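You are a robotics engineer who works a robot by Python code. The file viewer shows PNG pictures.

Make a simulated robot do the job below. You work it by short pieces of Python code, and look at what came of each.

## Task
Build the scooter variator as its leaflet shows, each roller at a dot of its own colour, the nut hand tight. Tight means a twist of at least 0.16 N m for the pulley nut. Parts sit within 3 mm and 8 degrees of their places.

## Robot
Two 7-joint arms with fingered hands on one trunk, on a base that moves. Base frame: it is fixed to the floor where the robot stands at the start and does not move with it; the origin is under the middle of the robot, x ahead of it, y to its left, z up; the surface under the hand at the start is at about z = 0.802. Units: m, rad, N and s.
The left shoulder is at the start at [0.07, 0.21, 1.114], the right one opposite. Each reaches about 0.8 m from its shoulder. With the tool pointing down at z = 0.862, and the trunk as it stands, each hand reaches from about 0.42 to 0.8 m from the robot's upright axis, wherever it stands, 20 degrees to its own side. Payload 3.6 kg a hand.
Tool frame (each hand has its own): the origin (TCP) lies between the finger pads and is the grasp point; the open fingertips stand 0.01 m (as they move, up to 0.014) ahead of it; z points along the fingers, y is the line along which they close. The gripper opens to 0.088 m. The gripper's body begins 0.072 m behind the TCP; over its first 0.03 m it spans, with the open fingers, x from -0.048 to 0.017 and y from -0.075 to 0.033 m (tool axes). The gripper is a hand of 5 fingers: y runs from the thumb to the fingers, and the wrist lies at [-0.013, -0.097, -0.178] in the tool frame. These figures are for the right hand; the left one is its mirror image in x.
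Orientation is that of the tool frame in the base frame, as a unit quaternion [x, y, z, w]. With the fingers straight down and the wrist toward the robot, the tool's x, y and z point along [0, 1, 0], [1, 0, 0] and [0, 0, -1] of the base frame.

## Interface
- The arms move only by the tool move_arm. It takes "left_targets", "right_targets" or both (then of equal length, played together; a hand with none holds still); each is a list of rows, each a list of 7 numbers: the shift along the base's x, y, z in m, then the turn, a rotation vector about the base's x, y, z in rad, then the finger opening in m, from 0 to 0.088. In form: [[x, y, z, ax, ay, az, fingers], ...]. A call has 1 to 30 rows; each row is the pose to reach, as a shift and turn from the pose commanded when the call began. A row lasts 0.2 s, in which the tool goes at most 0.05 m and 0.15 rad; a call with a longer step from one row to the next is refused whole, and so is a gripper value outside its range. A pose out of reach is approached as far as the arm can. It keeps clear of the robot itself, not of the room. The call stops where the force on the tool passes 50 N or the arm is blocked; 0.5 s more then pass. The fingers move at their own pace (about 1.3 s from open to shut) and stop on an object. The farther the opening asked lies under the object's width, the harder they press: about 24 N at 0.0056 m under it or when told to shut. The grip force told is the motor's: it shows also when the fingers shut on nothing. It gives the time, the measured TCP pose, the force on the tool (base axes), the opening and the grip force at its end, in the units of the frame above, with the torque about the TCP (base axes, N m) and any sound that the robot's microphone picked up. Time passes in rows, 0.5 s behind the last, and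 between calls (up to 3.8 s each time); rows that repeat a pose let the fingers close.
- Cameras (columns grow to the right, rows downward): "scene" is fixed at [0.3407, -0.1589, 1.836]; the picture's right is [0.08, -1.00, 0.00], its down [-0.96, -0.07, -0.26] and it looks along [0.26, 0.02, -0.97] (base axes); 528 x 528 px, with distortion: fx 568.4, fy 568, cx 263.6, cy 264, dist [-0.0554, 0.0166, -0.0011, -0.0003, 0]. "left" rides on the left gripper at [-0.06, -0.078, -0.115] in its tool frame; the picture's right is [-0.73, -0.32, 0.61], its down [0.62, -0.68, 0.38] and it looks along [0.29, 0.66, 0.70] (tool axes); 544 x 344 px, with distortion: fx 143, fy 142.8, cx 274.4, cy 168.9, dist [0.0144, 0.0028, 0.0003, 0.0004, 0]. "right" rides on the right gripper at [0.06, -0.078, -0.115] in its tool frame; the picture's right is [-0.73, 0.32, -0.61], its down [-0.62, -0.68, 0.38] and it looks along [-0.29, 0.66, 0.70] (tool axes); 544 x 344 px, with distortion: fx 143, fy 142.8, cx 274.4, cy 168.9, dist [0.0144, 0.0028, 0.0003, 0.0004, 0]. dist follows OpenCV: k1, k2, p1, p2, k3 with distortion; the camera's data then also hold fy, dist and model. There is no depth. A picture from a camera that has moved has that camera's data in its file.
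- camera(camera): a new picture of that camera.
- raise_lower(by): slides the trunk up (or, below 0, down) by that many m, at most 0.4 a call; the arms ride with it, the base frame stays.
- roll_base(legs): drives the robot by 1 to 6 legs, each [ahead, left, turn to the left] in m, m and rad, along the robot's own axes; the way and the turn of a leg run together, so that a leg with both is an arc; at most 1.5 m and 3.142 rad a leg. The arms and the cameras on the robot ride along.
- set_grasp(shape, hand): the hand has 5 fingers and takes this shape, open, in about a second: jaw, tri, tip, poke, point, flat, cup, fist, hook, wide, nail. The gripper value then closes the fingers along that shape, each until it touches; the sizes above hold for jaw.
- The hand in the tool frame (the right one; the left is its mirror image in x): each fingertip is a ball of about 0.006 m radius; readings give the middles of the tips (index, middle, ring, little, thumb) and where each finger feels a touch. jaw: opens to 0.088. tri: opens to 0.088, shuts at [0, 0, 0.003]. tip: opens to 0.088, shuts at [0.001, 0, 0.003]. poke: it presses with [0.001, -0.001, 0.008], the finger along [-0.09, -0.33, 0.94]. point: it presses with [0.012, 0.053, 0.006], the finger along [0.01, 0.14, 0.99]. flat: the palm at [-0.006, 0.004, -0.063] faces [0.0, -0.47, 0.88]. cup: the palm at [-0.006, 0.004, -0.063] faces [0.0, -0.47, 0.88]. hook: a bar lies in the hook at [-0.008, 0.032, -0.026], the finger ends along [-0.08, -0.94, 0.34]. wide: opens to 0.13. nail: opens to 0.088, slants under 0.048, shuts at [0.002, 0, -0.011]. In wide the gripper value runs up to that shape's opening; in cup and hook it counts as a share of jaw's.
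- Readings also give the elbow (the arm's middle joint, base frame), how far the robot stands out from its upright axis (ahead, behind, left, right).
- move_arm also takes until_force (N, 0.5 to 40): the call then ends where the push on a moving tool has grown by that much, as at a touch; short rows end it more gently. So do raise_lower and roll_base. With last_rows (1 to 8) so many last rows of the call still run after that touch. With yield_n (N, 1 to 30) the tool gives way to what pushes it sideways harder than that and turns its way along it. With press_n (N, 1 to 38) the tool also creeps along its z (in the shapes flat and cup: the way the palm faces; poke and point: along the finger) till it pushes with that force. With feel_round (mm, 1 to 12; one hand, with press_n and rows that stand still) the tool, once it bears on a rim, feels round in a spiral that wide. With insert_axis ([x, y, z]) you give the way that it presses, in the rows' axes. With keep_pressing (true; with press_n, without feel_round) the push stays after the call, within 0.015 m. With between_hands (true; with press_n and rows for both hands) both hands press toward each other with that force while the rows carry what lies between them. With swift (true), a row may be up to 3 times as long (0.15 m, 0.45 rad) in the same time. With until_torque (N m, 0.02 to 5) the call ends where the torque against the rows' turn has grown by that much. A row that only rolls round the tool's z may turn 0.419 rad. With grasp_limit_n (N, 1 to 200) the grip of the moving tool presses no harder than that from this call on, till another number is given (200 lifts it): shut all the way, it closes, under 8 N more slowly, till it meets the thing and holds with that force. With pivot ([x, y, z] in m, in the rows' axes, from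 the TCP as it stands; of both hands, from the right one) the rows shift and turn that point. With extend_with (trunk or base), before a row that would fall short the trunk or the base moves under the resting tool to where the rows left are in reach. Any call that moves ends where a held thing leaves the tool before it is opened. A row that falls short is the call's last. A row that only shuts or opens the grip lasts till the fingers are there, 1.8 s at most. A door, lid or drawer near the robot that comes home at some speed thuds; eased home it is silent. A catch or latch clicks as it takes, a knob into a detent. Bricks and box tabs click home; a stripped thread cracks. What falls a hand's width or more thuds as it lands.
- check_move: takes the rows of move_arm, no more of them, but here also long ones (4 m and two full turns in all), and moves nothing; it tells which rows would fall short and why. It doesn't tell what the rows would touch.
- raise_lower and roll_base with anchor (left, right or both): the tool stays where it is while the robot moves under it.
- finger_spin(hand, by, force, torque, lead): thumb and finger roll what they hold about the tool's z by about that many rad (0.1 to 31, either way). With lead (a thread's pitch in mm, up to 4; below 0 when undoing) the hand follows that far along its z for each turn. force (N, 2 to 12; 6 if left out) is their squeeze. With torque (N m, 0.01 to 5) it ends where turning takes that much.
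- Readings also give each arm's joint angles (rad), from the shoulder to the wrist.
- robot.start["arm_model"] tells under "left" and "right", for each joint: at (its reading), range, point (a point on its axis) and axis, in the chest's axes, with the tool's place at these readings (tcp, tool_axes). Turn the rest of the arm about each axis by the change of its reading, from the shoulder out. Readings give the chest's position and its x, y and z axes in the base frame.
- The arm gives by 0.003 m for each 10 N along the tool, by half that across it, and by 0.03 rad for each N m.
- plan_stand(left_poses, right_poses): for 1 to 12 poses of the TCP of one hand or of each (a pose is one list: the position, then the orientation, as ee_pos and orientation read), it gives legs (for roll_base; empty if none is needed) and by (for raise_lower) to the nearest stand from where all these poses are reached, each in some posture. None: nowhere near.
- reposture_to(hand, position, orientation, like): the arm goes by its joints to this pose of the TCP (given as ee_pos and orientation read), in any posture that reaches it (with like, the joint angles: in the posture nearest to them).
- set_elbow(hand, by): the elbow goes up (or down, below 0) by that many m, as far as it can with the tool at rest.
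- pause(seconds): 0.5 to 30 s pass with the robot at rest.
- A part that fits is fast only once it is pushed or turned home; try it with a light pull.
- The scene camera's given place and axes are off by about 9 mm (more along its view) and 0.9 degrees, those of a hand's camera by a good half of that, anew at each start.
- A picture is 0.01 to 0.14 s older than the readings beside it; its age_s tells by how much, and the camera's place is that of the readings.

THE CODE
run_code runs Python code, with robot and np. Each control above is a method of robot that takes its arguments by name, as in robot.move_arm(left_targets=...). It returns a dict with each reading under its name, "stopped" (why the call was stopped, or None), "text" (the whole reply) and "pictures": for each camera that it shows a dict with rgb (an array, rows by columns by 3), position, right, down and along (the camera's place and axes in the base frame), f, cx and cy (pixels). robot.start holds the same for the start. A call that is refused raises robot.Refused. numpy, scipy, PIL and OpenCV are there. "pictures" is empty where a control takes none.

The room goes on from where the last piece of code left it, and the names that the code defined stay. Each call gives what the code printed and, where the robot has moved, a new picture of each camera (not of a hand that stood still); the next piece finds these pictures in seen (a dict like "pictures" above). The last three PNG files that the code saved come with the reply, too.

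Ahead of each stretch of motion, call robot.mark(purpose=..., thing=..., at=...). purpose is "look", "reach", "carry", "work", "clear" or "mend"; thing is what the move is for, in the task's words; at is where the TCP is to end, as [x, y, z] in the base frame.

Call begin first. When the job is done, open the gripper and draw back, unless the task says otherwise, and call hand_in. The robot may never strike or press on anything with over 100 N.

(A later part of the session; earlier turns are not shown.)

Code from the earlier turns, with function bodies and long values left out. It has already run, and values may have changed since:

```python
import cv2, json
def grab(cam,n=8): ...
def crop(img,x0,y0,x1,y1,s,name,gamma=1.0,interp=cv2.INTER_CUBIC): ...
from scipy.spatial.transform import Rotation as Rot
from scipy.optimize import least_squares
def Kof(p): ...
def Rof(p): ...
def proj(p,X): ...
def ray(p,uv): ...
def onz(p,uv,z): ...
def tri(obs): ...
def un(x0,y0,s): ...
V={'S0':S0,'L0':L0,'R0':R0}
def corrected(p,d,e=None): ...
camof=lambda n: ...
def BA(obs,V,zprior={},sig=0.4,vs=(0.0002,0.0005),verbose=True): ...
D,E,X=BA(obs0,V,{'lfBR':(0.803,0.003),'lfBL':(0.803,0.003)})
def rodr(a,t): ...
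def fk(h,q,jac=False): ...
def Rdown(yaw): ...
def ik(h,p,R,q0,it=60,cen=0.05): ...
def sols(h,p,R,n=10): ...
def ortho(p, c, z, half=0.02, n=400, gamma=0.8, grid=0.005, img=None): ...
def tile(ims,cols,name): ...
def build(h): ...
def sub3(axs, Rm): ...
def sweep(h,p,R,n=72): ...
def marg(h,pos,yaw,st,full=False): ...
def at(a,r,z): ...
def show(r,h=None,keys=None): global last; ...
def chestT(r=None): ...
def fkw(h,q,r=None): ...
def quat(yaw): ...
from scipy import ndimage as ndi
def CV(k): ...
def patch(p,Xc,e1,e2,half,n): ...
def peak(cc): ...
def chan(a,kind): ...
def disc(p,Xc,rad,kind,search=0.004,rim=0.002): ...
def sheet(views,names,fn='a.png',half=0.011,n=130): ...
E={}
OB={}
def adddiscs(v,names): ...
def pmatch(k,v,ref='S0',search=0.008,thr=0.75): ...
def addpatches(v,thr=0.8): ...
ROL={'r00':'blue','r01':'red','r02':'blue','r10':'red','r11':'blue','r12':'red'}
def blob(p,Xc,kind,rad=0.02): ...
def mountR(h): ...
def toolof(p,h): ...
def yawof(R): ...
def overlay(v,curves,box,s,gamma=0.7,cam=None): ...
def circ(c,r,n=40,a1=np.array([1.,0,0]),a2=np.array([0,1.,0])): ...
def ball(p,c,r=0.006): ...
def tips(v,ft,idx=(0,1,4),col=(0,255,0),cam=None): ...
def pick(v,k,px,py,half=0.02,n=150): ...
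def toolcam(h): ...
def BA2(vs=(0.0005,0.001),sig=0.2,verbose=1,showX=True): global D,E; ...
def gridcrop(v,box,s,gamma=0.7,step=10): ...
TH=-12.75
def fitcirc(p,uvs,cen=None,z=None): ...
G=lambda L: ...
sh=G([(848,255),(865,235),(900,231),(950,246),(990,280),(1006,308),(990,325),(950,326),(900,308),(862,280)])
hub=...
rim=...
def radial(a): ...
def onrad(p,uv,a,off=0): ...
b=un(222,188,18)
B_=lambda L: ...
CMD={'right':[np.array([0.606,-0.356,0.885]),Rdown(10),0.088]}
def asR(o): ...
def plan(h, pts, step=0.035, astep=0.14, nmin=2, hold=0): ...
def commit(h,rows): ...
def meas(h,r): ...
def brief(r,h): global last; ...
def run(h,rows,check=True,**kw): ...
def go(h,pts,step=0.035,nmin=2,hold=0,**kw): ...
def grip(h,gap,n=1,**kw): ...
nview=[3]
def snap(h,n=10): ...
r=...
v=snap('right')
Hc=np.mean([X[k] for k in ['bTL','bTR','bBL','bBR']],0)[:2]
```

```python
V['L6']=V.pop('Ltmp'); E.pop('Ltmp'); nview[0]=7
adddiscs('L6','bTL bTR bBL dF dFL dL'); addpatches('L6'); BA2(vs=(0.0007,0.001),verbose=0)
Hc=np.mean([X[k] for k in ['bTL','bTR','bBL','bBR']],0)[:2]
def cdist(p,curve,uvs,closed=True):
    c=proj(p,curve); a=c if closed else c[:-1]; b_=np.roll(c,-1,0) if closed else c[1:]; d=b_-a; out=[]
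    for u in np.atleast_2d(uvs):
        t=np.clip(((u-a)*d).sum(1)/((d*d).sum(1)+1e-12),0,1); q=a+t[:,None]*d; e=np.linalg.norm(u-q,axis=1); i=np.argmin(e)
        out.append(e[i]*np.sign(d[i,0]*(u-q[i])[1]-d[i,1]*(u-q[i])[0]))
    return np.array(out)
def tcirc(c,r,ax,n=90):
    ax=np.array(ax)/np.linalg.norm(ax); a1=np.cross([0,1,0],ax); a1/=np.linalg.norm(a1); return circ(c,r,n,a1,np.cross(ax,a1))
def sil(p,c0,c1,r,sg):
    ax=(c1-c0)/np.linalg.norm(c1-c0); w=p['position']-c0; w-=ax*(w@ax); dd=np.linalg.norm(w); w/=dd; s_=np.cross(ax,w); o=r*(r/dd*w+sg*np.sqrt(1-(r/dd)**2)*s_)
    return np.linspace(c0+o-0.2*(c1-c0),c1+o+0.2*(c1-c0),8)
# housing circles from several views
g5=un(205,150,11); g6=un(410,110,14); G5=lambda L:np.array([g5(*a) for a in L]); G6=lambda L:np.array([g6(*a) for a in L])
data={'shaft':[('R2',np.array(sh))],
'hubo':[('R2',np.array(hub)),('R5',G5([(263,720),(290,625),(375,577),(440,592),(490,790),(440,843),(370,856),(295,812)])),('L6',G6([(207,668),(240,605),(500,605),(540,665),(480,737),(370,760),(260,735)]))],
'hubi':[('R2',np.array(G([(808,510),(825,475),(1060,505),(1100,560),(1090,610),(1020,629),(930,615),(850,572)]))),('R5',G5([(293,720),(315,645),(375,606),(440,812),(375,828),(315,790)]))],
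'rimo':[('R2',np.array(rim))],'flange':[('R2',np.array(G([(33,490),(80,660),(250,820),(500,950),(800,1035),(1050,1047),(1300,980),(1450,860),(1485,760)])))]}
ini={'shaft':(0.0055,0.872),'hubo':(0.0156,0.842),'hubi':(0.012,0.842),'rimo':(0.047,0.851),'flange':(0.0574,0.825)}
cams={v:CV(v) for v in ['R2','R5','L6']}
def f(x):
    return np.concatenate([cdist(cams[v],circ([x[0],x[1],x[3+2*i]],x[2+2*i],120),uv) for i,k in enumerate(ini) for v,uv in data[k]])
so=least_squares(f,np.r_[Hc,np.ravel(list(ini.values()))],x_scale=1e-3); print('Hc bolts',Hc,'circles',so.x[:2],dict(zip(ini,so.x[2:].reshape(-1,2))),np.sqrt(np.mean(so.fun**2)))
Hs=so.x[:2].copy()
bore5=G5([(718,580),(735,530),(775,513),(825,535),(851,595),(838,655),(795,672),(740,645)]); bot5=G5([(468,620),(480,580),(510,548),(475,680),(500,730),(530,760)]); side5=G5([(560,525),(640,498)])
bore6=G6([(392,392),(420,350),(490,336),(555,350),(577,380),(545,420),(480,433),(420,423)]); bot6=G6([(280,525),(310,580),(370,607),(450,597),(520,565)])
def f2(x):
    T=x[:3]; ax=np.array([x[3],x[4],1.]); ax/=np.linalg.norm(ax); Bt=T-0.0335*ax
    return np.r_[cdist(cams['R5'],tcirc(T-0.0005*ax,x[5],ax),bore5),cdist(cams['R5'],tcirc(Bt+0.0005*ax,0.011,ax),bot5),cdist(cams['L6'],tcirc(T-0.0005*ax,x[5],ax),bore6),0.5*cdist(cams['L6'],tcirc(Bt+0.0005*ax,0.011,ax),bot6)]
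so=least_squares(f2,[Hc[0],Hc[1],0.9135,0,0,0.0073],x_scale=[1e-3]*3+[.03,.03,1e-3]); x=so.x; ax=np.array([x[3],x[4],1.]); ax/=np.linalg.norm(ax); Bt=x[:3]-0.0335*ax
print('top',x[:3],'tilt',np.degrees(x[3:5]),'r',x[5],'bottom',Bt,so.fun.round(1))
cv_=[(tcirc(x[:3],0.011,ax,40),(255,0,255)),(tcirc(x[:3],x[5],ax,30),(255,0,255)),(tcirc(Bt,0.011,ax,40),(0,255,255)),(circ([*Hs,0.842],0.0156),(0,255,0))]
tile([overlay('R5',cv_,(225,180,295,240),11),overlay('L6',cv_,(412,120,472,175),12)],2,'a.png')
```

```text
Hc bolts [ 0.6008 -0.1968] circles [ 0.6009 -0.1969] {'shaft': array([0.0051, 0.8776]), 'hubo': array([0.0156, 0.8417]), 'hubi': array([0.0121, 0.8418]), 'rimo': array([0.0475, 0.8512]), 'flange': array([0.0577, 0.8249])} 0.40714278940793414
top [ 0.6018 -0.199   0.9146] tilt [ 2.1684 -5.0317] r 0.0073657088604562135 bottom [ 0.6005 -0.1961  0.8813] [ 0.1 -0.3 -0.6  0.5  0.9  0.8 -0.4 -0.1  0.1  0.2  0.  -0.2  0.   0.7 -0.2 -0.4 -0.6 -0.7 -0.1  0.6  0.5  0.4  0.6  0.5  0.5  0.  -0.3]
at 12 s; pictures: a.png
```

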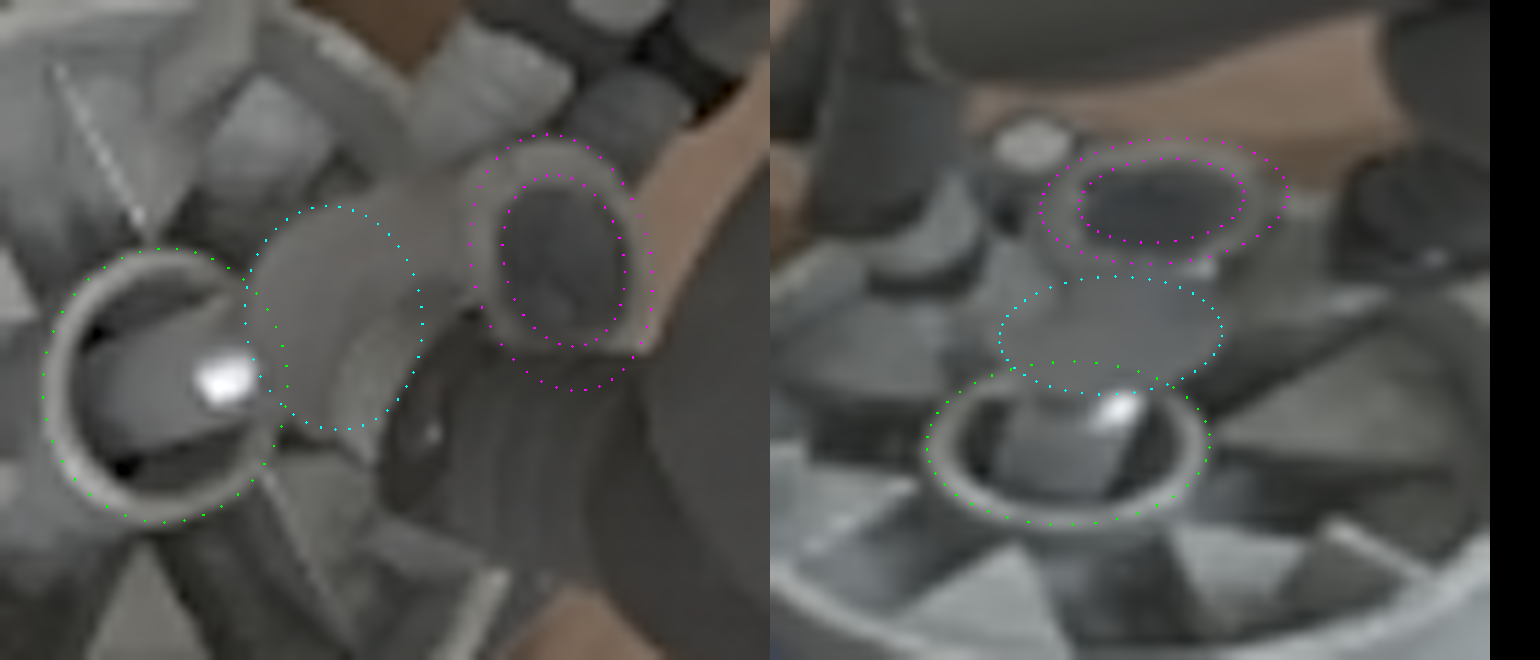

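```python
Hc=Hs.copy()
def truetool(v):
    h=camof(v); return toolof(corrected(V[v],np.zeros(6),E.get(v)),h)
for v_,c_ in [('R2',[0.606,-0.356,0.885]),('R3',[0.610,-0.3553,0.8325]),('R5',[0.6008,-0.1969,0.909])]: print(v_,truetool(v_)[0]-c_,truetool(v_)[1][:,2])
p0,R0_,_=CMD['right']; bvec=Bt-truetool('R5')[0]
dR=Rot.from_rotvec([-0.072,-0.02,0]).as_matrix()
p1=p0+np.r_[Hc-Bt[:2],0]+bvec-dR@bvec; R1_=dR@R0_; print(p1)
robot.mark(purpose='carry',thing='sleeve onto the shaft',at=[p1[0],p1[1],0.854])
rows=plan('right',[(p1+[0,0,-0.001],R1_,0),(np.r_[p1[:2],0.895],R1_,0),(np.r_[p1[:2],0.854],R1_,0)],step=0.005)
print(len(rows))
r=run('right',rows,until_force=4)
v=snap('right'); gridcrop(v,(205,150,315,260),9).save('a.png'); print(r['right_fingertips'])
```

```text
R2 [ 0.0007  0.0014 -0.0005] [-0.0025  0.0028 -1.    ]
R3 [0.0004 0.0016 0.0005] [-0.0032  0.0021 -1.    ]
R5 [0.0009 0.0016 0.0002] [-0.     -0.0032 -1.    ]
[ 0.6007 -0.1957  0.9089]
12
t 15.4 stop stopped in row 12 (right hand): the force on the tool changed by as much as was asked; the commanded pose now lies on the row's line, as far along as the tool got | ee [ 0.6    -0.1945  0.8553] cam [ 0.6    -0.1945  0.8553] cmd [ 0.6007 -0.1957  0.854 ] yaw 16.9 z [ 0.016 -0.069] F [-2.2, 0.7, -0.4] T [-0.01, 0.04, -0.03] gap 0.0155 grip 12.0
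   > right_touch: [[0.0038, 0.0072, 0.0025], [-0.0059, 0.0098, 0.0031], -, -, [0.0001, -0.0116, 0.0021]]
   > right joints allow a turn about the tool's z of: [2.094, -1.745]
   > stopped in row 12 (right hand): the force on the tool changed by as much as was asked; the commanded pose now lies on the row's line, as far along as the tool got
[[0.0063, 0.01, 0.0032], [-0.0079, 0.0139, 0.0024], [-0.0208, -0.0039, -0.055], [-0.0312, -0.0042, -0.0596], [0.0, -0.0159, 0.0023]]
at 15 s; pictures: scene, right, a.png
```

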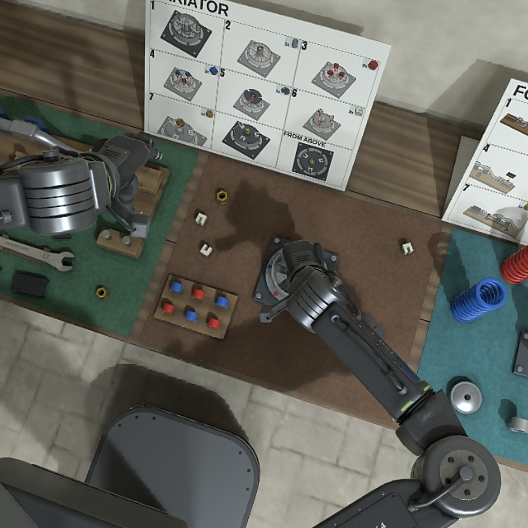

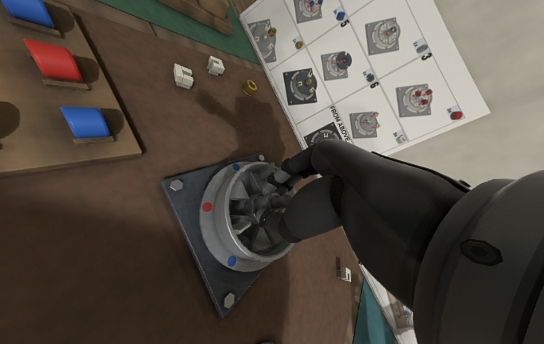

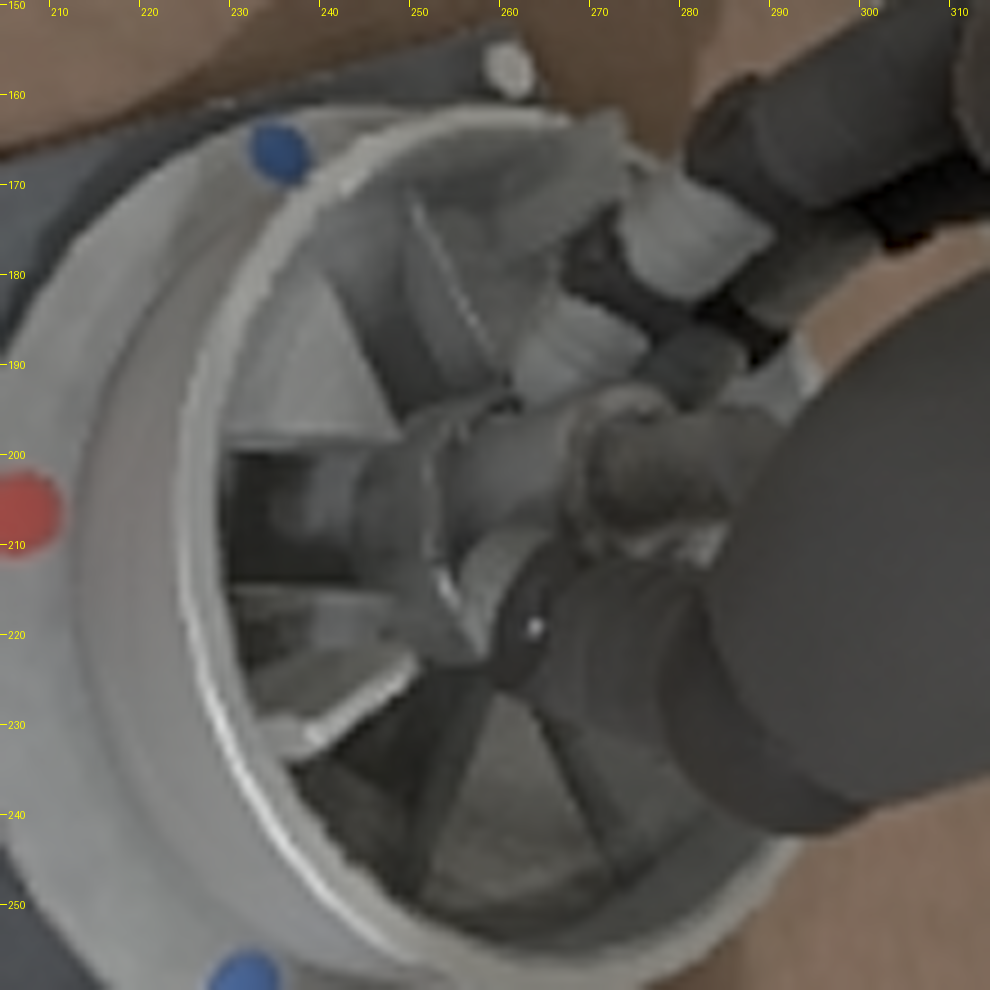

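```python
CMD['right'][0]=np.array([0.6007,-0.1957,0.855])
robot.mark(purpose='clear',thing='sleeve',at=[0.59,-0.18,0.905])
rows=[[0,0,0,0,0,0,0.026]]
p0,R0_,_=CMD['right']; CMD['right'][2]=0.026
rest=plan('right',[(p0+[0,0,0.02],R0_,0.026),(p0+[-0.001,0.001,0.04],Rdown(16),0.03),(np.array([0.585,-0.175,0.908]),12,0.04)],step=0.02)
r=run('right',np.r_[rows,rest])
v=snap('right'); print(v); gridcrop(v,(170,130,330,300),7).save('a.png')
gridcrop('R7',(0,0,160,180),7).save('b.png')
```

```text
t 18.1 stop None | ee [ 0.586  -0.1756  0.9084] cam [ 0.586  -0.1756  0.9084] cmd [ 0.585 -0.175  0.908] yaw 12.1 z [-0.001 -0.002] F [0.2, -0.5, -0.6] T [0.03, -0.03, 0.02] gap 0.0393 grip 0.1
   > right joints allow a turn about the tool's z of: [2.094, -1.745]
R8
at 18 s; pictures: scene, right, a.png, b.png
```

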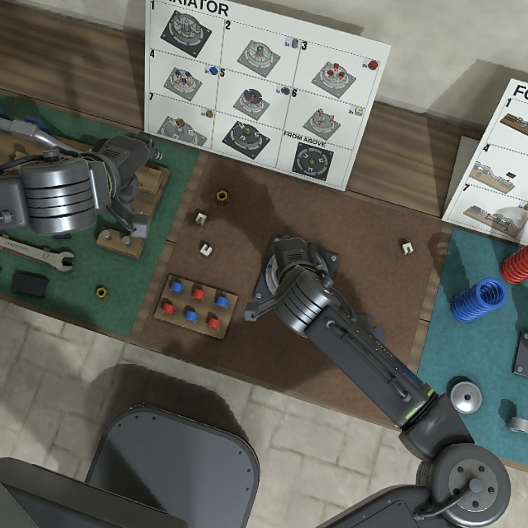

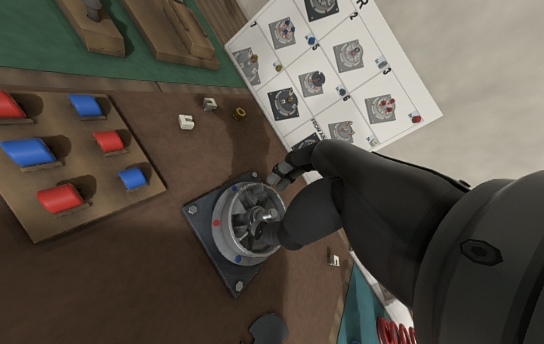

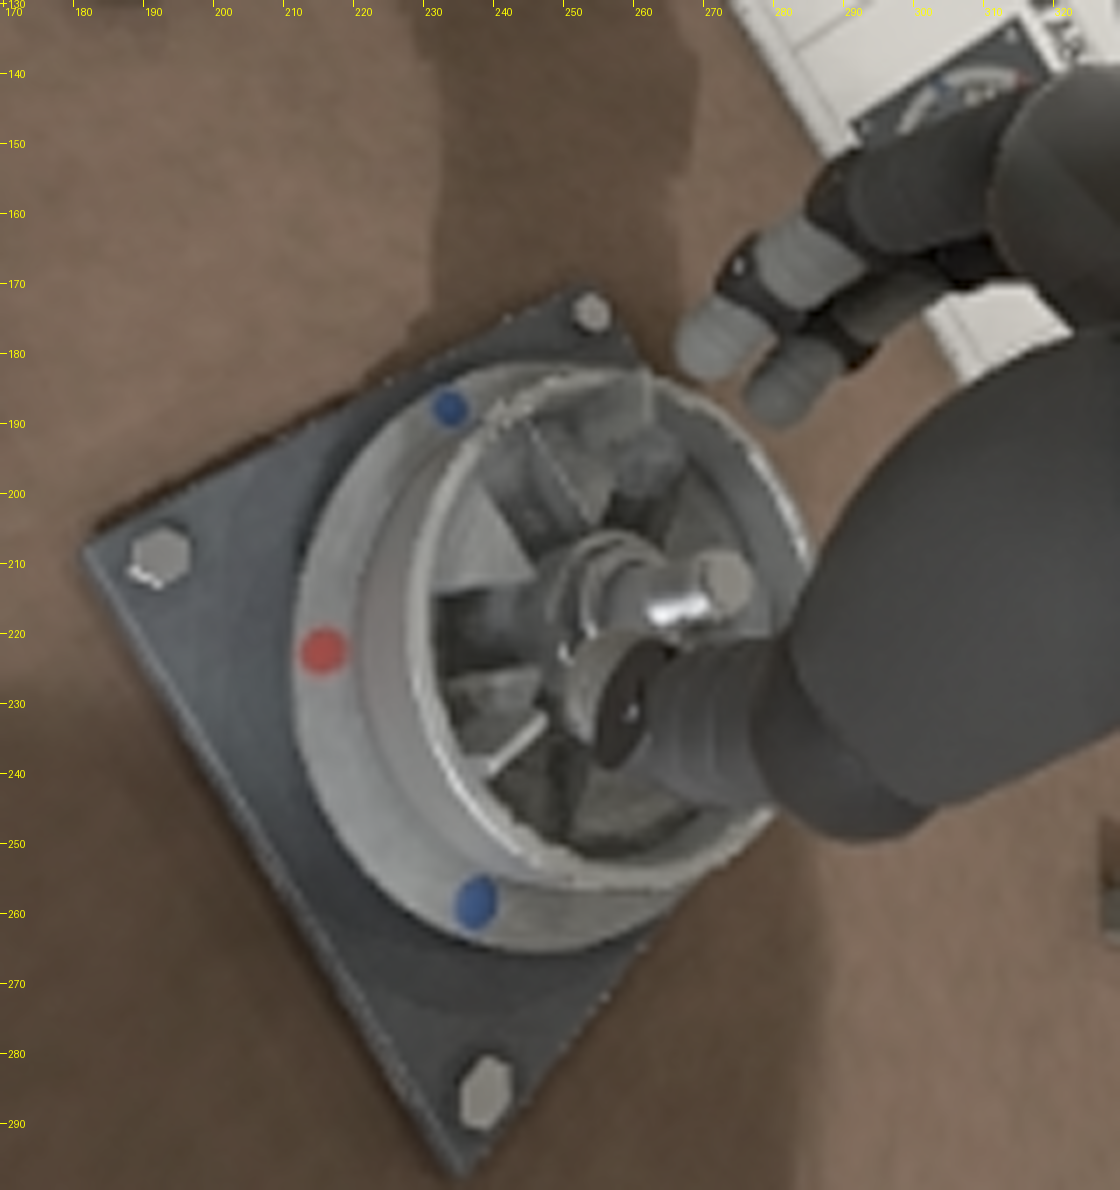

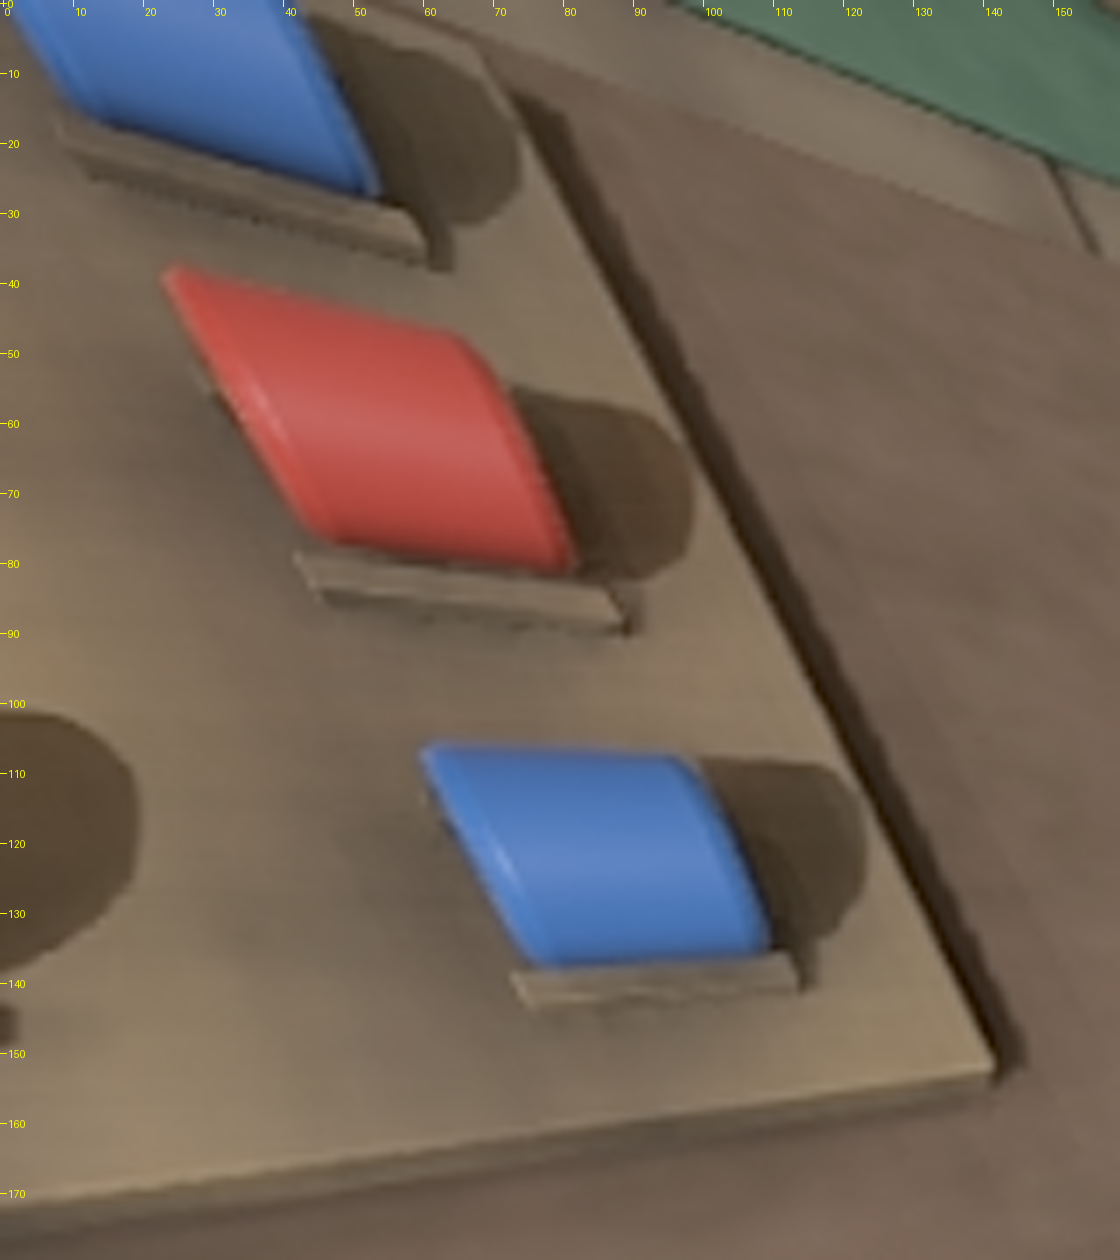

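```python
adddiscs('R7','bTL bBL bBR dF dFL dL'); adddiscs('R8','bTL bBL bBR dF dFL dL'); addpatches('R7'); addpatches('R8')
for k in ROL: OB.pop(k,None)
BA2(vs=(0.0007,0.001),showX=False)
Hc=np.mean([X[k] for k in ['bTL','bTR','bBL','bBR']],0)[:2]; print('Hc',Hc,[X[k][2].round(4) for k in ['bTL','bTR','bBL','bBR']])
from scipy.spatial import ConvexHull
def contour(v,Xc,kind,rad=0.022,up=4):
    p=CV(v); b_=proj(p,ball(p,np.array(Xc),rad)); x0,y0=np.floor(b_.min(0)).astype(int); x1,y1=np.ceil(b_.max(0)).astype(int); h,w=V[v]['f32'].shape[:2]
    x0=max(x0,0);y0=max(y0,0);x1=min(x1,w);y1=min(y1,h)
    if x1-x0<6 or y1-y0<6: return None
    a=cv2.resize(V[v]['f32'][y0:y1,x0:x1],None,fx=up,fy=up,interpolation=cv2.INTER_CUBIC)
    c=a[...,0]-a[...,1] if kind=='red' else a[...,2]-a[...,0]
    u=((proj(p,Xc)[0]-[x0,y0]+0.5)*up-0.5).astype(int)
    if not(0<=u[0]<c.shape[1] and 0<=u[1]<c.shape[0]): return None
    cn=chan(a,kind); bg=np.median(np.r_[cn[0],cn[-1],cn[:,0],cn[:,-1]]); fg=np.median(cn[max(u[1]-6,0):u[1]+6,max(u[0]-6,0):u[0]+6]); lab,_=ndi.label(cn>(bg+fg)/2); m=ndi.binary_fill_holes(lab==lab[u[1],u[0]])
    inner=ndi.binary_erosion(m,iterations=up)&~ndi.binary_erosion(m,iterations=2*up); outer=ndi.binary_dilation(m,iterations=2*up)&~ndi.binary_dilation(m,iterations=up)
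    sm=lambda mk:ndi.gaussian_filter(c*mk,2*up)/(ndi.gaussian_filter(mk*1.,2*up)+1e-6)
    m2=((c>(sm(inner)+sm(outer))/2)&ndi.binary_dilation(m,iterations=up))|ndi.binary_erosion(m,iterations=up)
    cs_=max(cv2.findContours(m2.astype(np.uint8),cv2.RETR_EXTERNAL,cv2.CHAIN_APPROX_NONE)[0],key=len)[:,0].astype(float)
    cen=cs_.mean(0); cs_+=0.5*(cs_-cen)/np.linalg.norm(cs_-cen,axis=1,keepdims=True)
    pts=(cs_+0.5)/up-0.5+[x0,y0]; ok=(pts[:,0]>1)&(pts[:,1]>1)&(pts[:,0]<w-2)&(pts[:,1]<h-2); pts=pts[ok]
    return pts[::max(1,len(pts)//50)]
def rollpts(c,ax,R,L,ch=0.001,n=36):
    ax=np.array(ax)/np.linalg.norm(ax); a1=np.cross(ax,[0,0,1.]); a1/=np.linalg.norm(a1); a2=np.cross(ax,a1)
    return np.concatenate([circ(c+sg*ax*l_,r_,n,a1,a2) for sg in (-1,1) for l_,r_ in ((L/2,R-ch),(L/2-ch,R))])
def hulld(p,pts3,uv):
    n_=cv2.undistortPoints(np.array(uv,float).reshape(-1,1,2),Kof(p),np.asarray(p['dist'],float)).reshape(-1,2)
    Xc=(pts3-p['position'])@Rof(p); eq=ConvexHull(Xc[:,:2]/Xc[:,2:]).equations
    return (n_@eq[:,:2].T+eq[:,2]).max(1)*p['f']
def hd(a): return np.array([np.cos(np.radians(a)),np.sin(np.radians(a)),0.])
RP={}
for k in ROL:
    cons={v:contour(v,X[k],ROL[k]) for v in ['S0','L1','L6','R5','R7','R8']}; cons={v:c for v,c in cons.items() if c is not None and len(c)>10}; cm={v:CV(v) for v in cons}
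    f=lambda x:np.concatenate([hulld(cm[v],rollpts(x[:3],hd(x[3]),x[4],x[5]),cons[v]) for v in cons])
    so=least_squares(f,np.r_[X[k],-13,0.01,0.017],x_scale=[1e-3]*3+[3,1e-3,1e-3],loss='soft_l1',f_scale=0.3); RP[k]=so.x; print(k,list(cons),so.x,np.median(np.abs(so.fun)).round(2))
tile([ortho(CV(v),Hc,0.836,half=0.05,n=700,grid=0.005,gamma=0.65) for v in ['R5','R7','R2','L6']],2,'a.png')
```

```text
scene [  0.2   3.6  -1.2   8.   -3.2 -14.5] +- [2.3 3.4 1.9 3.3 2.3 1.9]
left [-2.7  3.  -2.1  2.4  5.8 -3.7] +- [0.7 0.8 1.2 2.4 2.2 1.7]
right [ 1.9 -4.6  8.  -5.8  6.8  0.1] +- [0.6 0.6 1.  2.  2.  1.8]
odo [ 0.0013  0.0002 -0.0001] cost 60.61690292480211
R1 14 rms 0.11 [-0.4 -0.3  0.4 -0.3 -0.   0.5] {}
L1 23 rms 0.07 [-0.8  0.2  0.7  0.1  0.2 -0.3] {}
R2 12 rms 0.06 [ 0.1  0.3 -0.2  0.1 -0.1 -0. ] {}
R3 3 rms 0.1 [-0.3  0.3 -0.1  0.1  0.1 -0.3] {}
R5 17 rms 0.06 [-0.2 -1.4  0.9  0.5 -0.8 -0.6] {}
L6 21 rms 0.07 [ 1.3 -0.7 -0.1 -0.9 -0.6  0.5] {}
R7 17 rms 0.07 [ 0.1  1.4  0.1  0.3 -0.7 -0.3] {}
R8 19 rms 0.05 [ 0.6  0.1 -1.2 -1.2  1.1  0.6] {}
Hc [ 0.6004 -0.1969] [np.float64(0.8141), np.float64(0.8137), np.float64(0.8138), np.float64(0.8139)]
r00 ['S0', 'L1', 'L6', 'R5', 'R7', 'R8'] [  0.5586   0.02     0.8214 -13.2323   0.0098   0.0151] 0.17
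r01 ['S0', 'L1', 'L6', 'R5', 'R7', 'R8'] [  0.5494  -0.0214   0.8209 -13.36     0.0098   0.0155] 0.16
r02 ['S0', 'L1', 'L6', 'R5', 'R7', 'R8'] [  0.5392  -0.0655   0.8212 -13.0268   0.0098   0.0152] 0.17
r10 ['S0', 'L1', 'L6'] [  0.518    0.0303   0.824  -13.8494   0.0102   0.0152] 0.18
r11 ['S0', 'L1', 'L6', 'R8'] [  0.5079  -0.0123   0.8212 -11.7587   0.0099   0.0147] 0.2
r12 ['S0', 'L1', 'L6', 'R5', 'R8'] [  0.4988  -0.0549   0.8205 -13.9044   0.01     0.0155] 0.19
at 18 s; pictures: a.png
```

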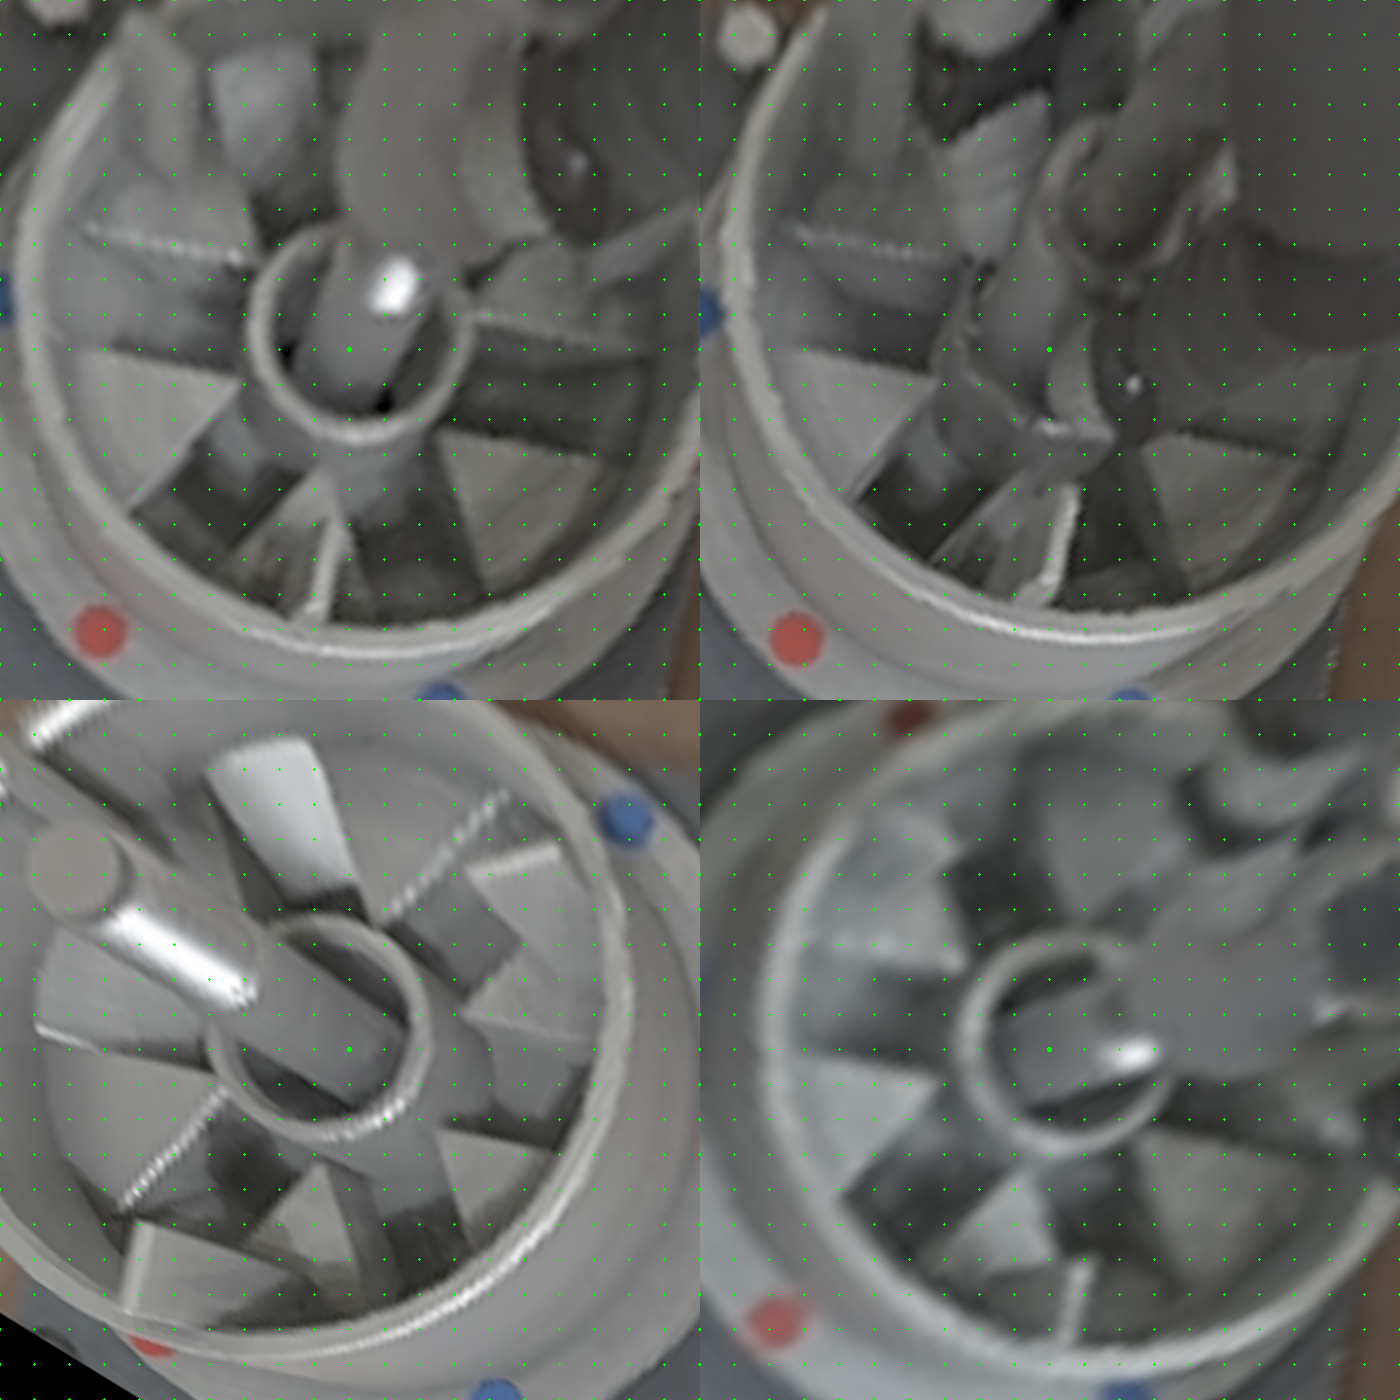

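```python
def opx(v,px,py,c,z,half,n):
    u=lambda t:(t+0.5)/n*2*half-half
    return proj(CV(v),[c[0]-u(py),c[1]-u(px),z])[0]
def pol(Q): d=Q[:2]-Hc; return np.array([np.hypot(*d),np.degrees(np.arctan2(d[1],d[0]))%360,Q[2]])
def tr(d):
    Q,res=tri([(CV(v),opx(v,*q,Hc,0.836,0.05,700)) for v,q in d.items()]); return pol(Q),np.abs(res).max()
print('rib167 inner',tr({'R5':(334,514),'R7':(372,487),'R2':(140,524),'L6':(382,560)}))
print('wedge107 tip',tr({'R5':(243,383),'R7':(240,385),'R2':(230,385),'L6':(238,383)}))
print('wedge227 tip',tr({'R5':(437,430),'R7':(437,432),'R2':(438,429),'L6':(438,428)}))
print('wedge167 tip',tr({'R5':(326,468),'R2':(320,462),'L6':(326,466)}))
print('rib287 inner',[onrad(CV('R2'),opx('R2',*q,Hc,0.836,0.05,700),TH+300) for q in [(470,180),(557,152)]],'foot',onrad(CV('R2'),opx('R2',520,240,Hc,0.836,0.05,700),TH+300,-0.0015))
def housing(step=0.002):
    cv=[(circ([*Hc,0.8512],0.0475,90),(0,255,0)),(circ([*Hc,0.8512],0.044,90),(0,255,0)),(circ([*Hc,0.842],0.0156,40),(0,255,0)),(circ([*Hc,0.8778],0.0051,20),(0,255,255))]
    O=np.r_[Hc,0]
    for k in range(6):
        er,et=radial(TH+30+60*k)
        for sg in (-1,1): cv.append((np.array([O+er*r_+sg*et*CW/2+[0,0,WZ] for r_ in np.arange(0.0145,0.043,step)]),(255,255,0)))
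    for k in range(3):
        er,et=radial(TH+60+120*k)
        for sg in (-1,1):
            cv.append((np.array([O+er*r_+sg*et*RT/2+[0,0,RZ] for r_ in np.arange(RI,RO,step)]+[O+er*RI+sg*et*RT/2+[0,0,z_] for z_ in np.arange(WZ,RZ,step)]),(255,0,255)))
    return cv
CW,WZ,RT,RZ,RI,RO=0.0165,0.8365,0.0026,0.8615,0.033,0.0445
overlay('R2',housing(),(10,35,205,175),8).save('a.png'); overlay('R7',housing(),(210,150,310,260),10).save('b.png'); overlay('R3',housing(),(0,0,210,130),7).save('c.png')
```

```text
rib167 inner (array([  0.0331, 167.3002,   0.8617]), np.float64(0.76))
wedge107 tip (array([  0.0168, 108.429 ,   0.8369]), np.float64(0.62))
wedge227 tip (array([  0.017 , 227.9699,   0.8358]), np.float64(0.19))
wedge167 tip (array([  0.0171, 167.9355,   0.8367]), np.float64(0.48))
rib287 inner [array([0.0329, 0.8603]), array([0.0441, 0.8604])] foot [0.0327 0.8496]
at 18 s; pictures: a.png, b.png, c.png
```

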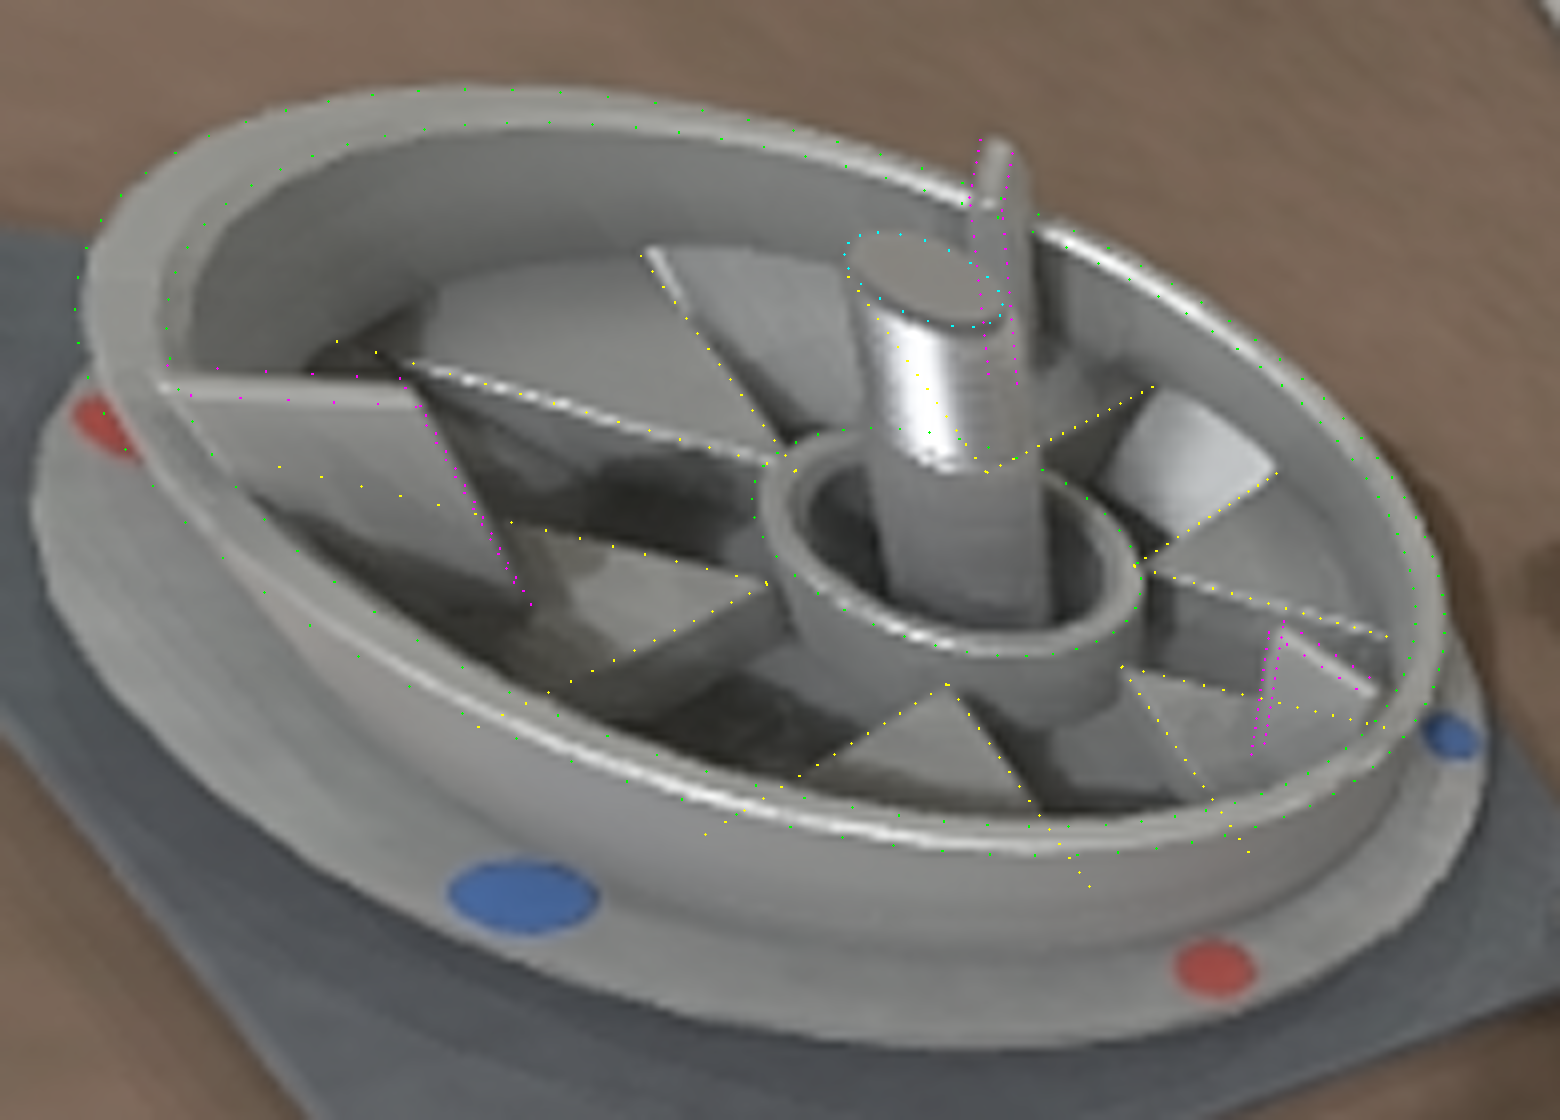

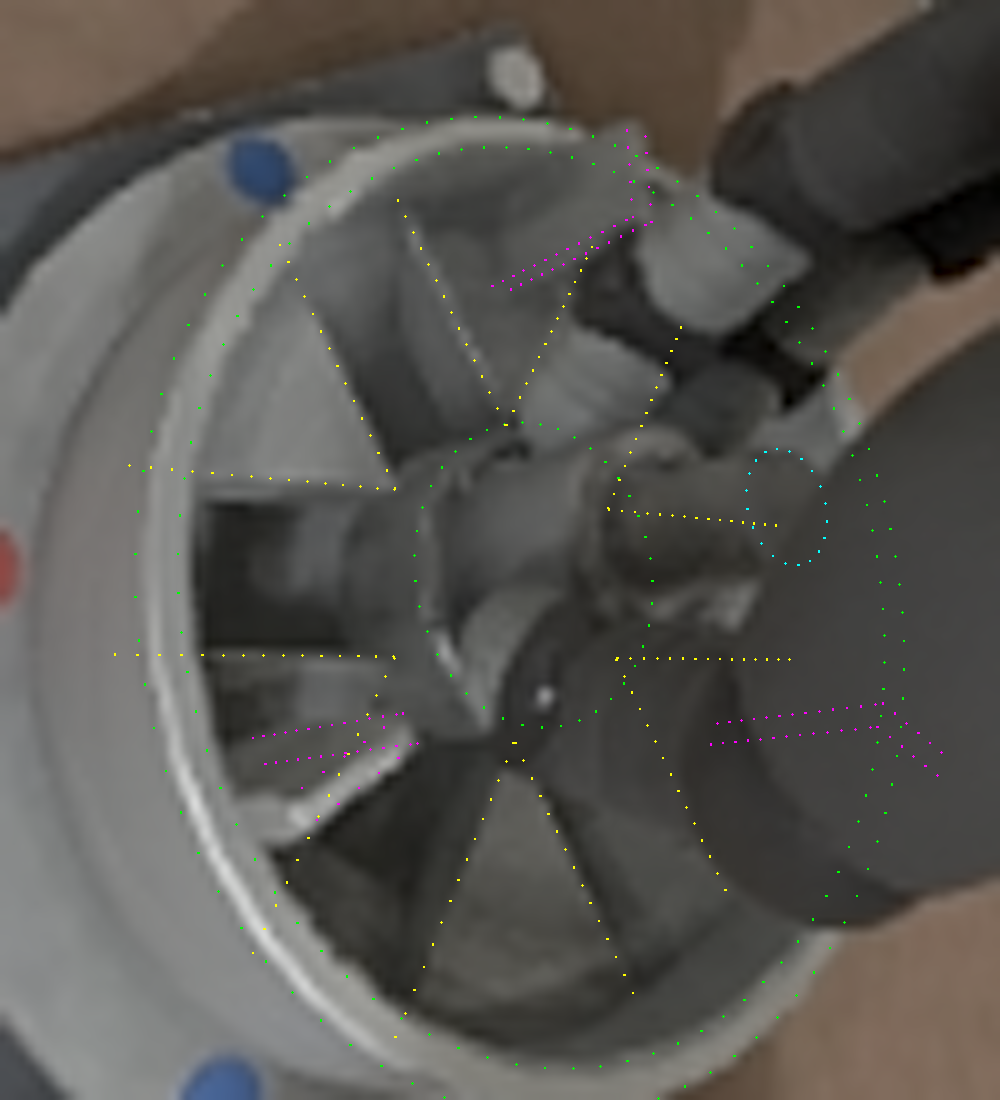

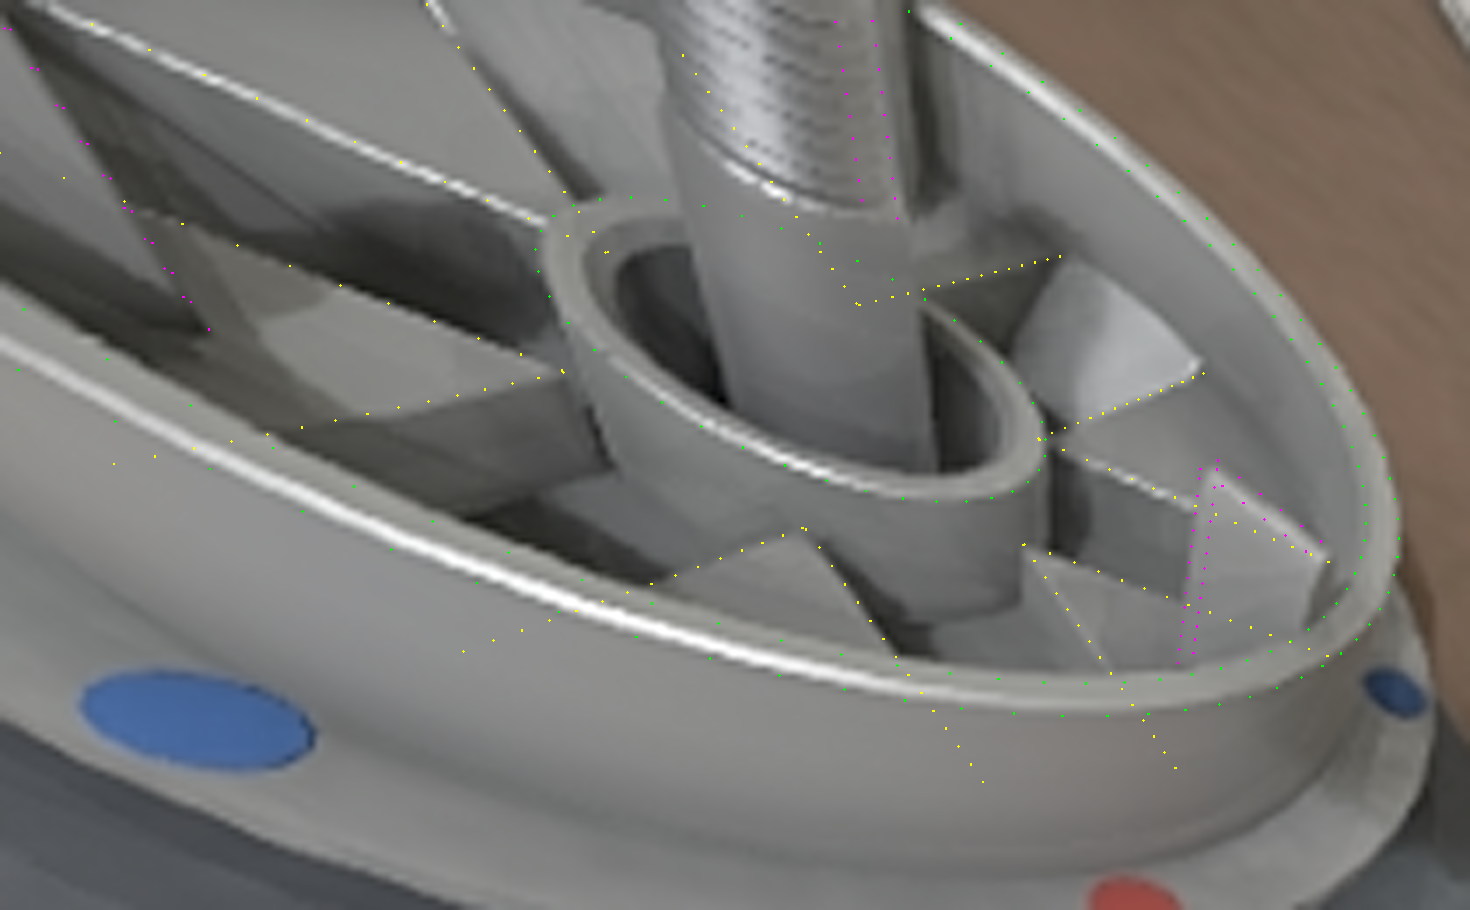

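```python
RC={k:np.array([*RP[k][:2],0.821]) for k in RP}
TY=-13.1
robot.mark(purpose='reach',thing='red roller',at=list(RC['r12']+[0,0,0.007]))
r=robot.set_grasp(shape='tip',hand='right'); CMD['right'][2]=0.088; brief(r,'right'); print(r['right_fingertips'])
pg=RC['r12']-0.005*hd(TY+90)
rows=plan('right',[(np.array([0.53,-0.095,0.90]),-5,0.05),(np.r_[pg[:2],0.86],TY,0.03)],step=0.03,hold=1)
r=run('right',rows); print(r['right_fingertips'],r['right_joint angles'])
v=snap('right'); print(v); gridcrop(v,(200,140,330,270),8).save('a.png')
vl=snap('left'); gridcrop(vl,(340,150,544,344),5,0.55).save('b.png')
```

```text
t 19.0 stop None | ee [ 0.5859 -0.1756  0.9083] cam [ 0.5859 -0.1756  0.9083] cmd [ 0.585 -0.175  0.908] yaw 12.1 z [-0.001 -0.002] F [-0.3, 0.3, -0.2] T [0.03, -0.02, -0.04] gap 0.0849 grip 0.0
[[0.001, 0.0475, 0.0029], [-0.0078, -0.0031, -0.0369], [-0.0217, -0.0059, -0.0467], [-0.0312, -0.0063, -0.0515], [-0.0005, -0.0502, 0.0008]]
t 21.8 stop None | ee [ 0.4974 -0.0609  0.86  ] cam [ 0.4974 -0.0609  0.86  ] cmd [ 0.4977 -0.0598  0.86  ] yaw -13.2 z [-0.004  0.002] F [0.5, 0.1, 0.1] T [0.0, 0.01, -0.01] gap 0.028 grip 0.1
   > right joints allow a turn about the tool's z of: [1.745, -1.222]
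[[0.0, 0.0209, 0.004], [-0.0068, -0.0036, -0.0391], [-0.0205, -0.0057, -0.0464], [-0.0303, -0.0071, -0.0522], [-0.0005, -0.0224, 0.0025]] [1.726, 0.483, -2.0, 2.286, 0.803, -1.417, 1.965]
R9
at 22 s; pictures: scene, right, a.png, b.png
```

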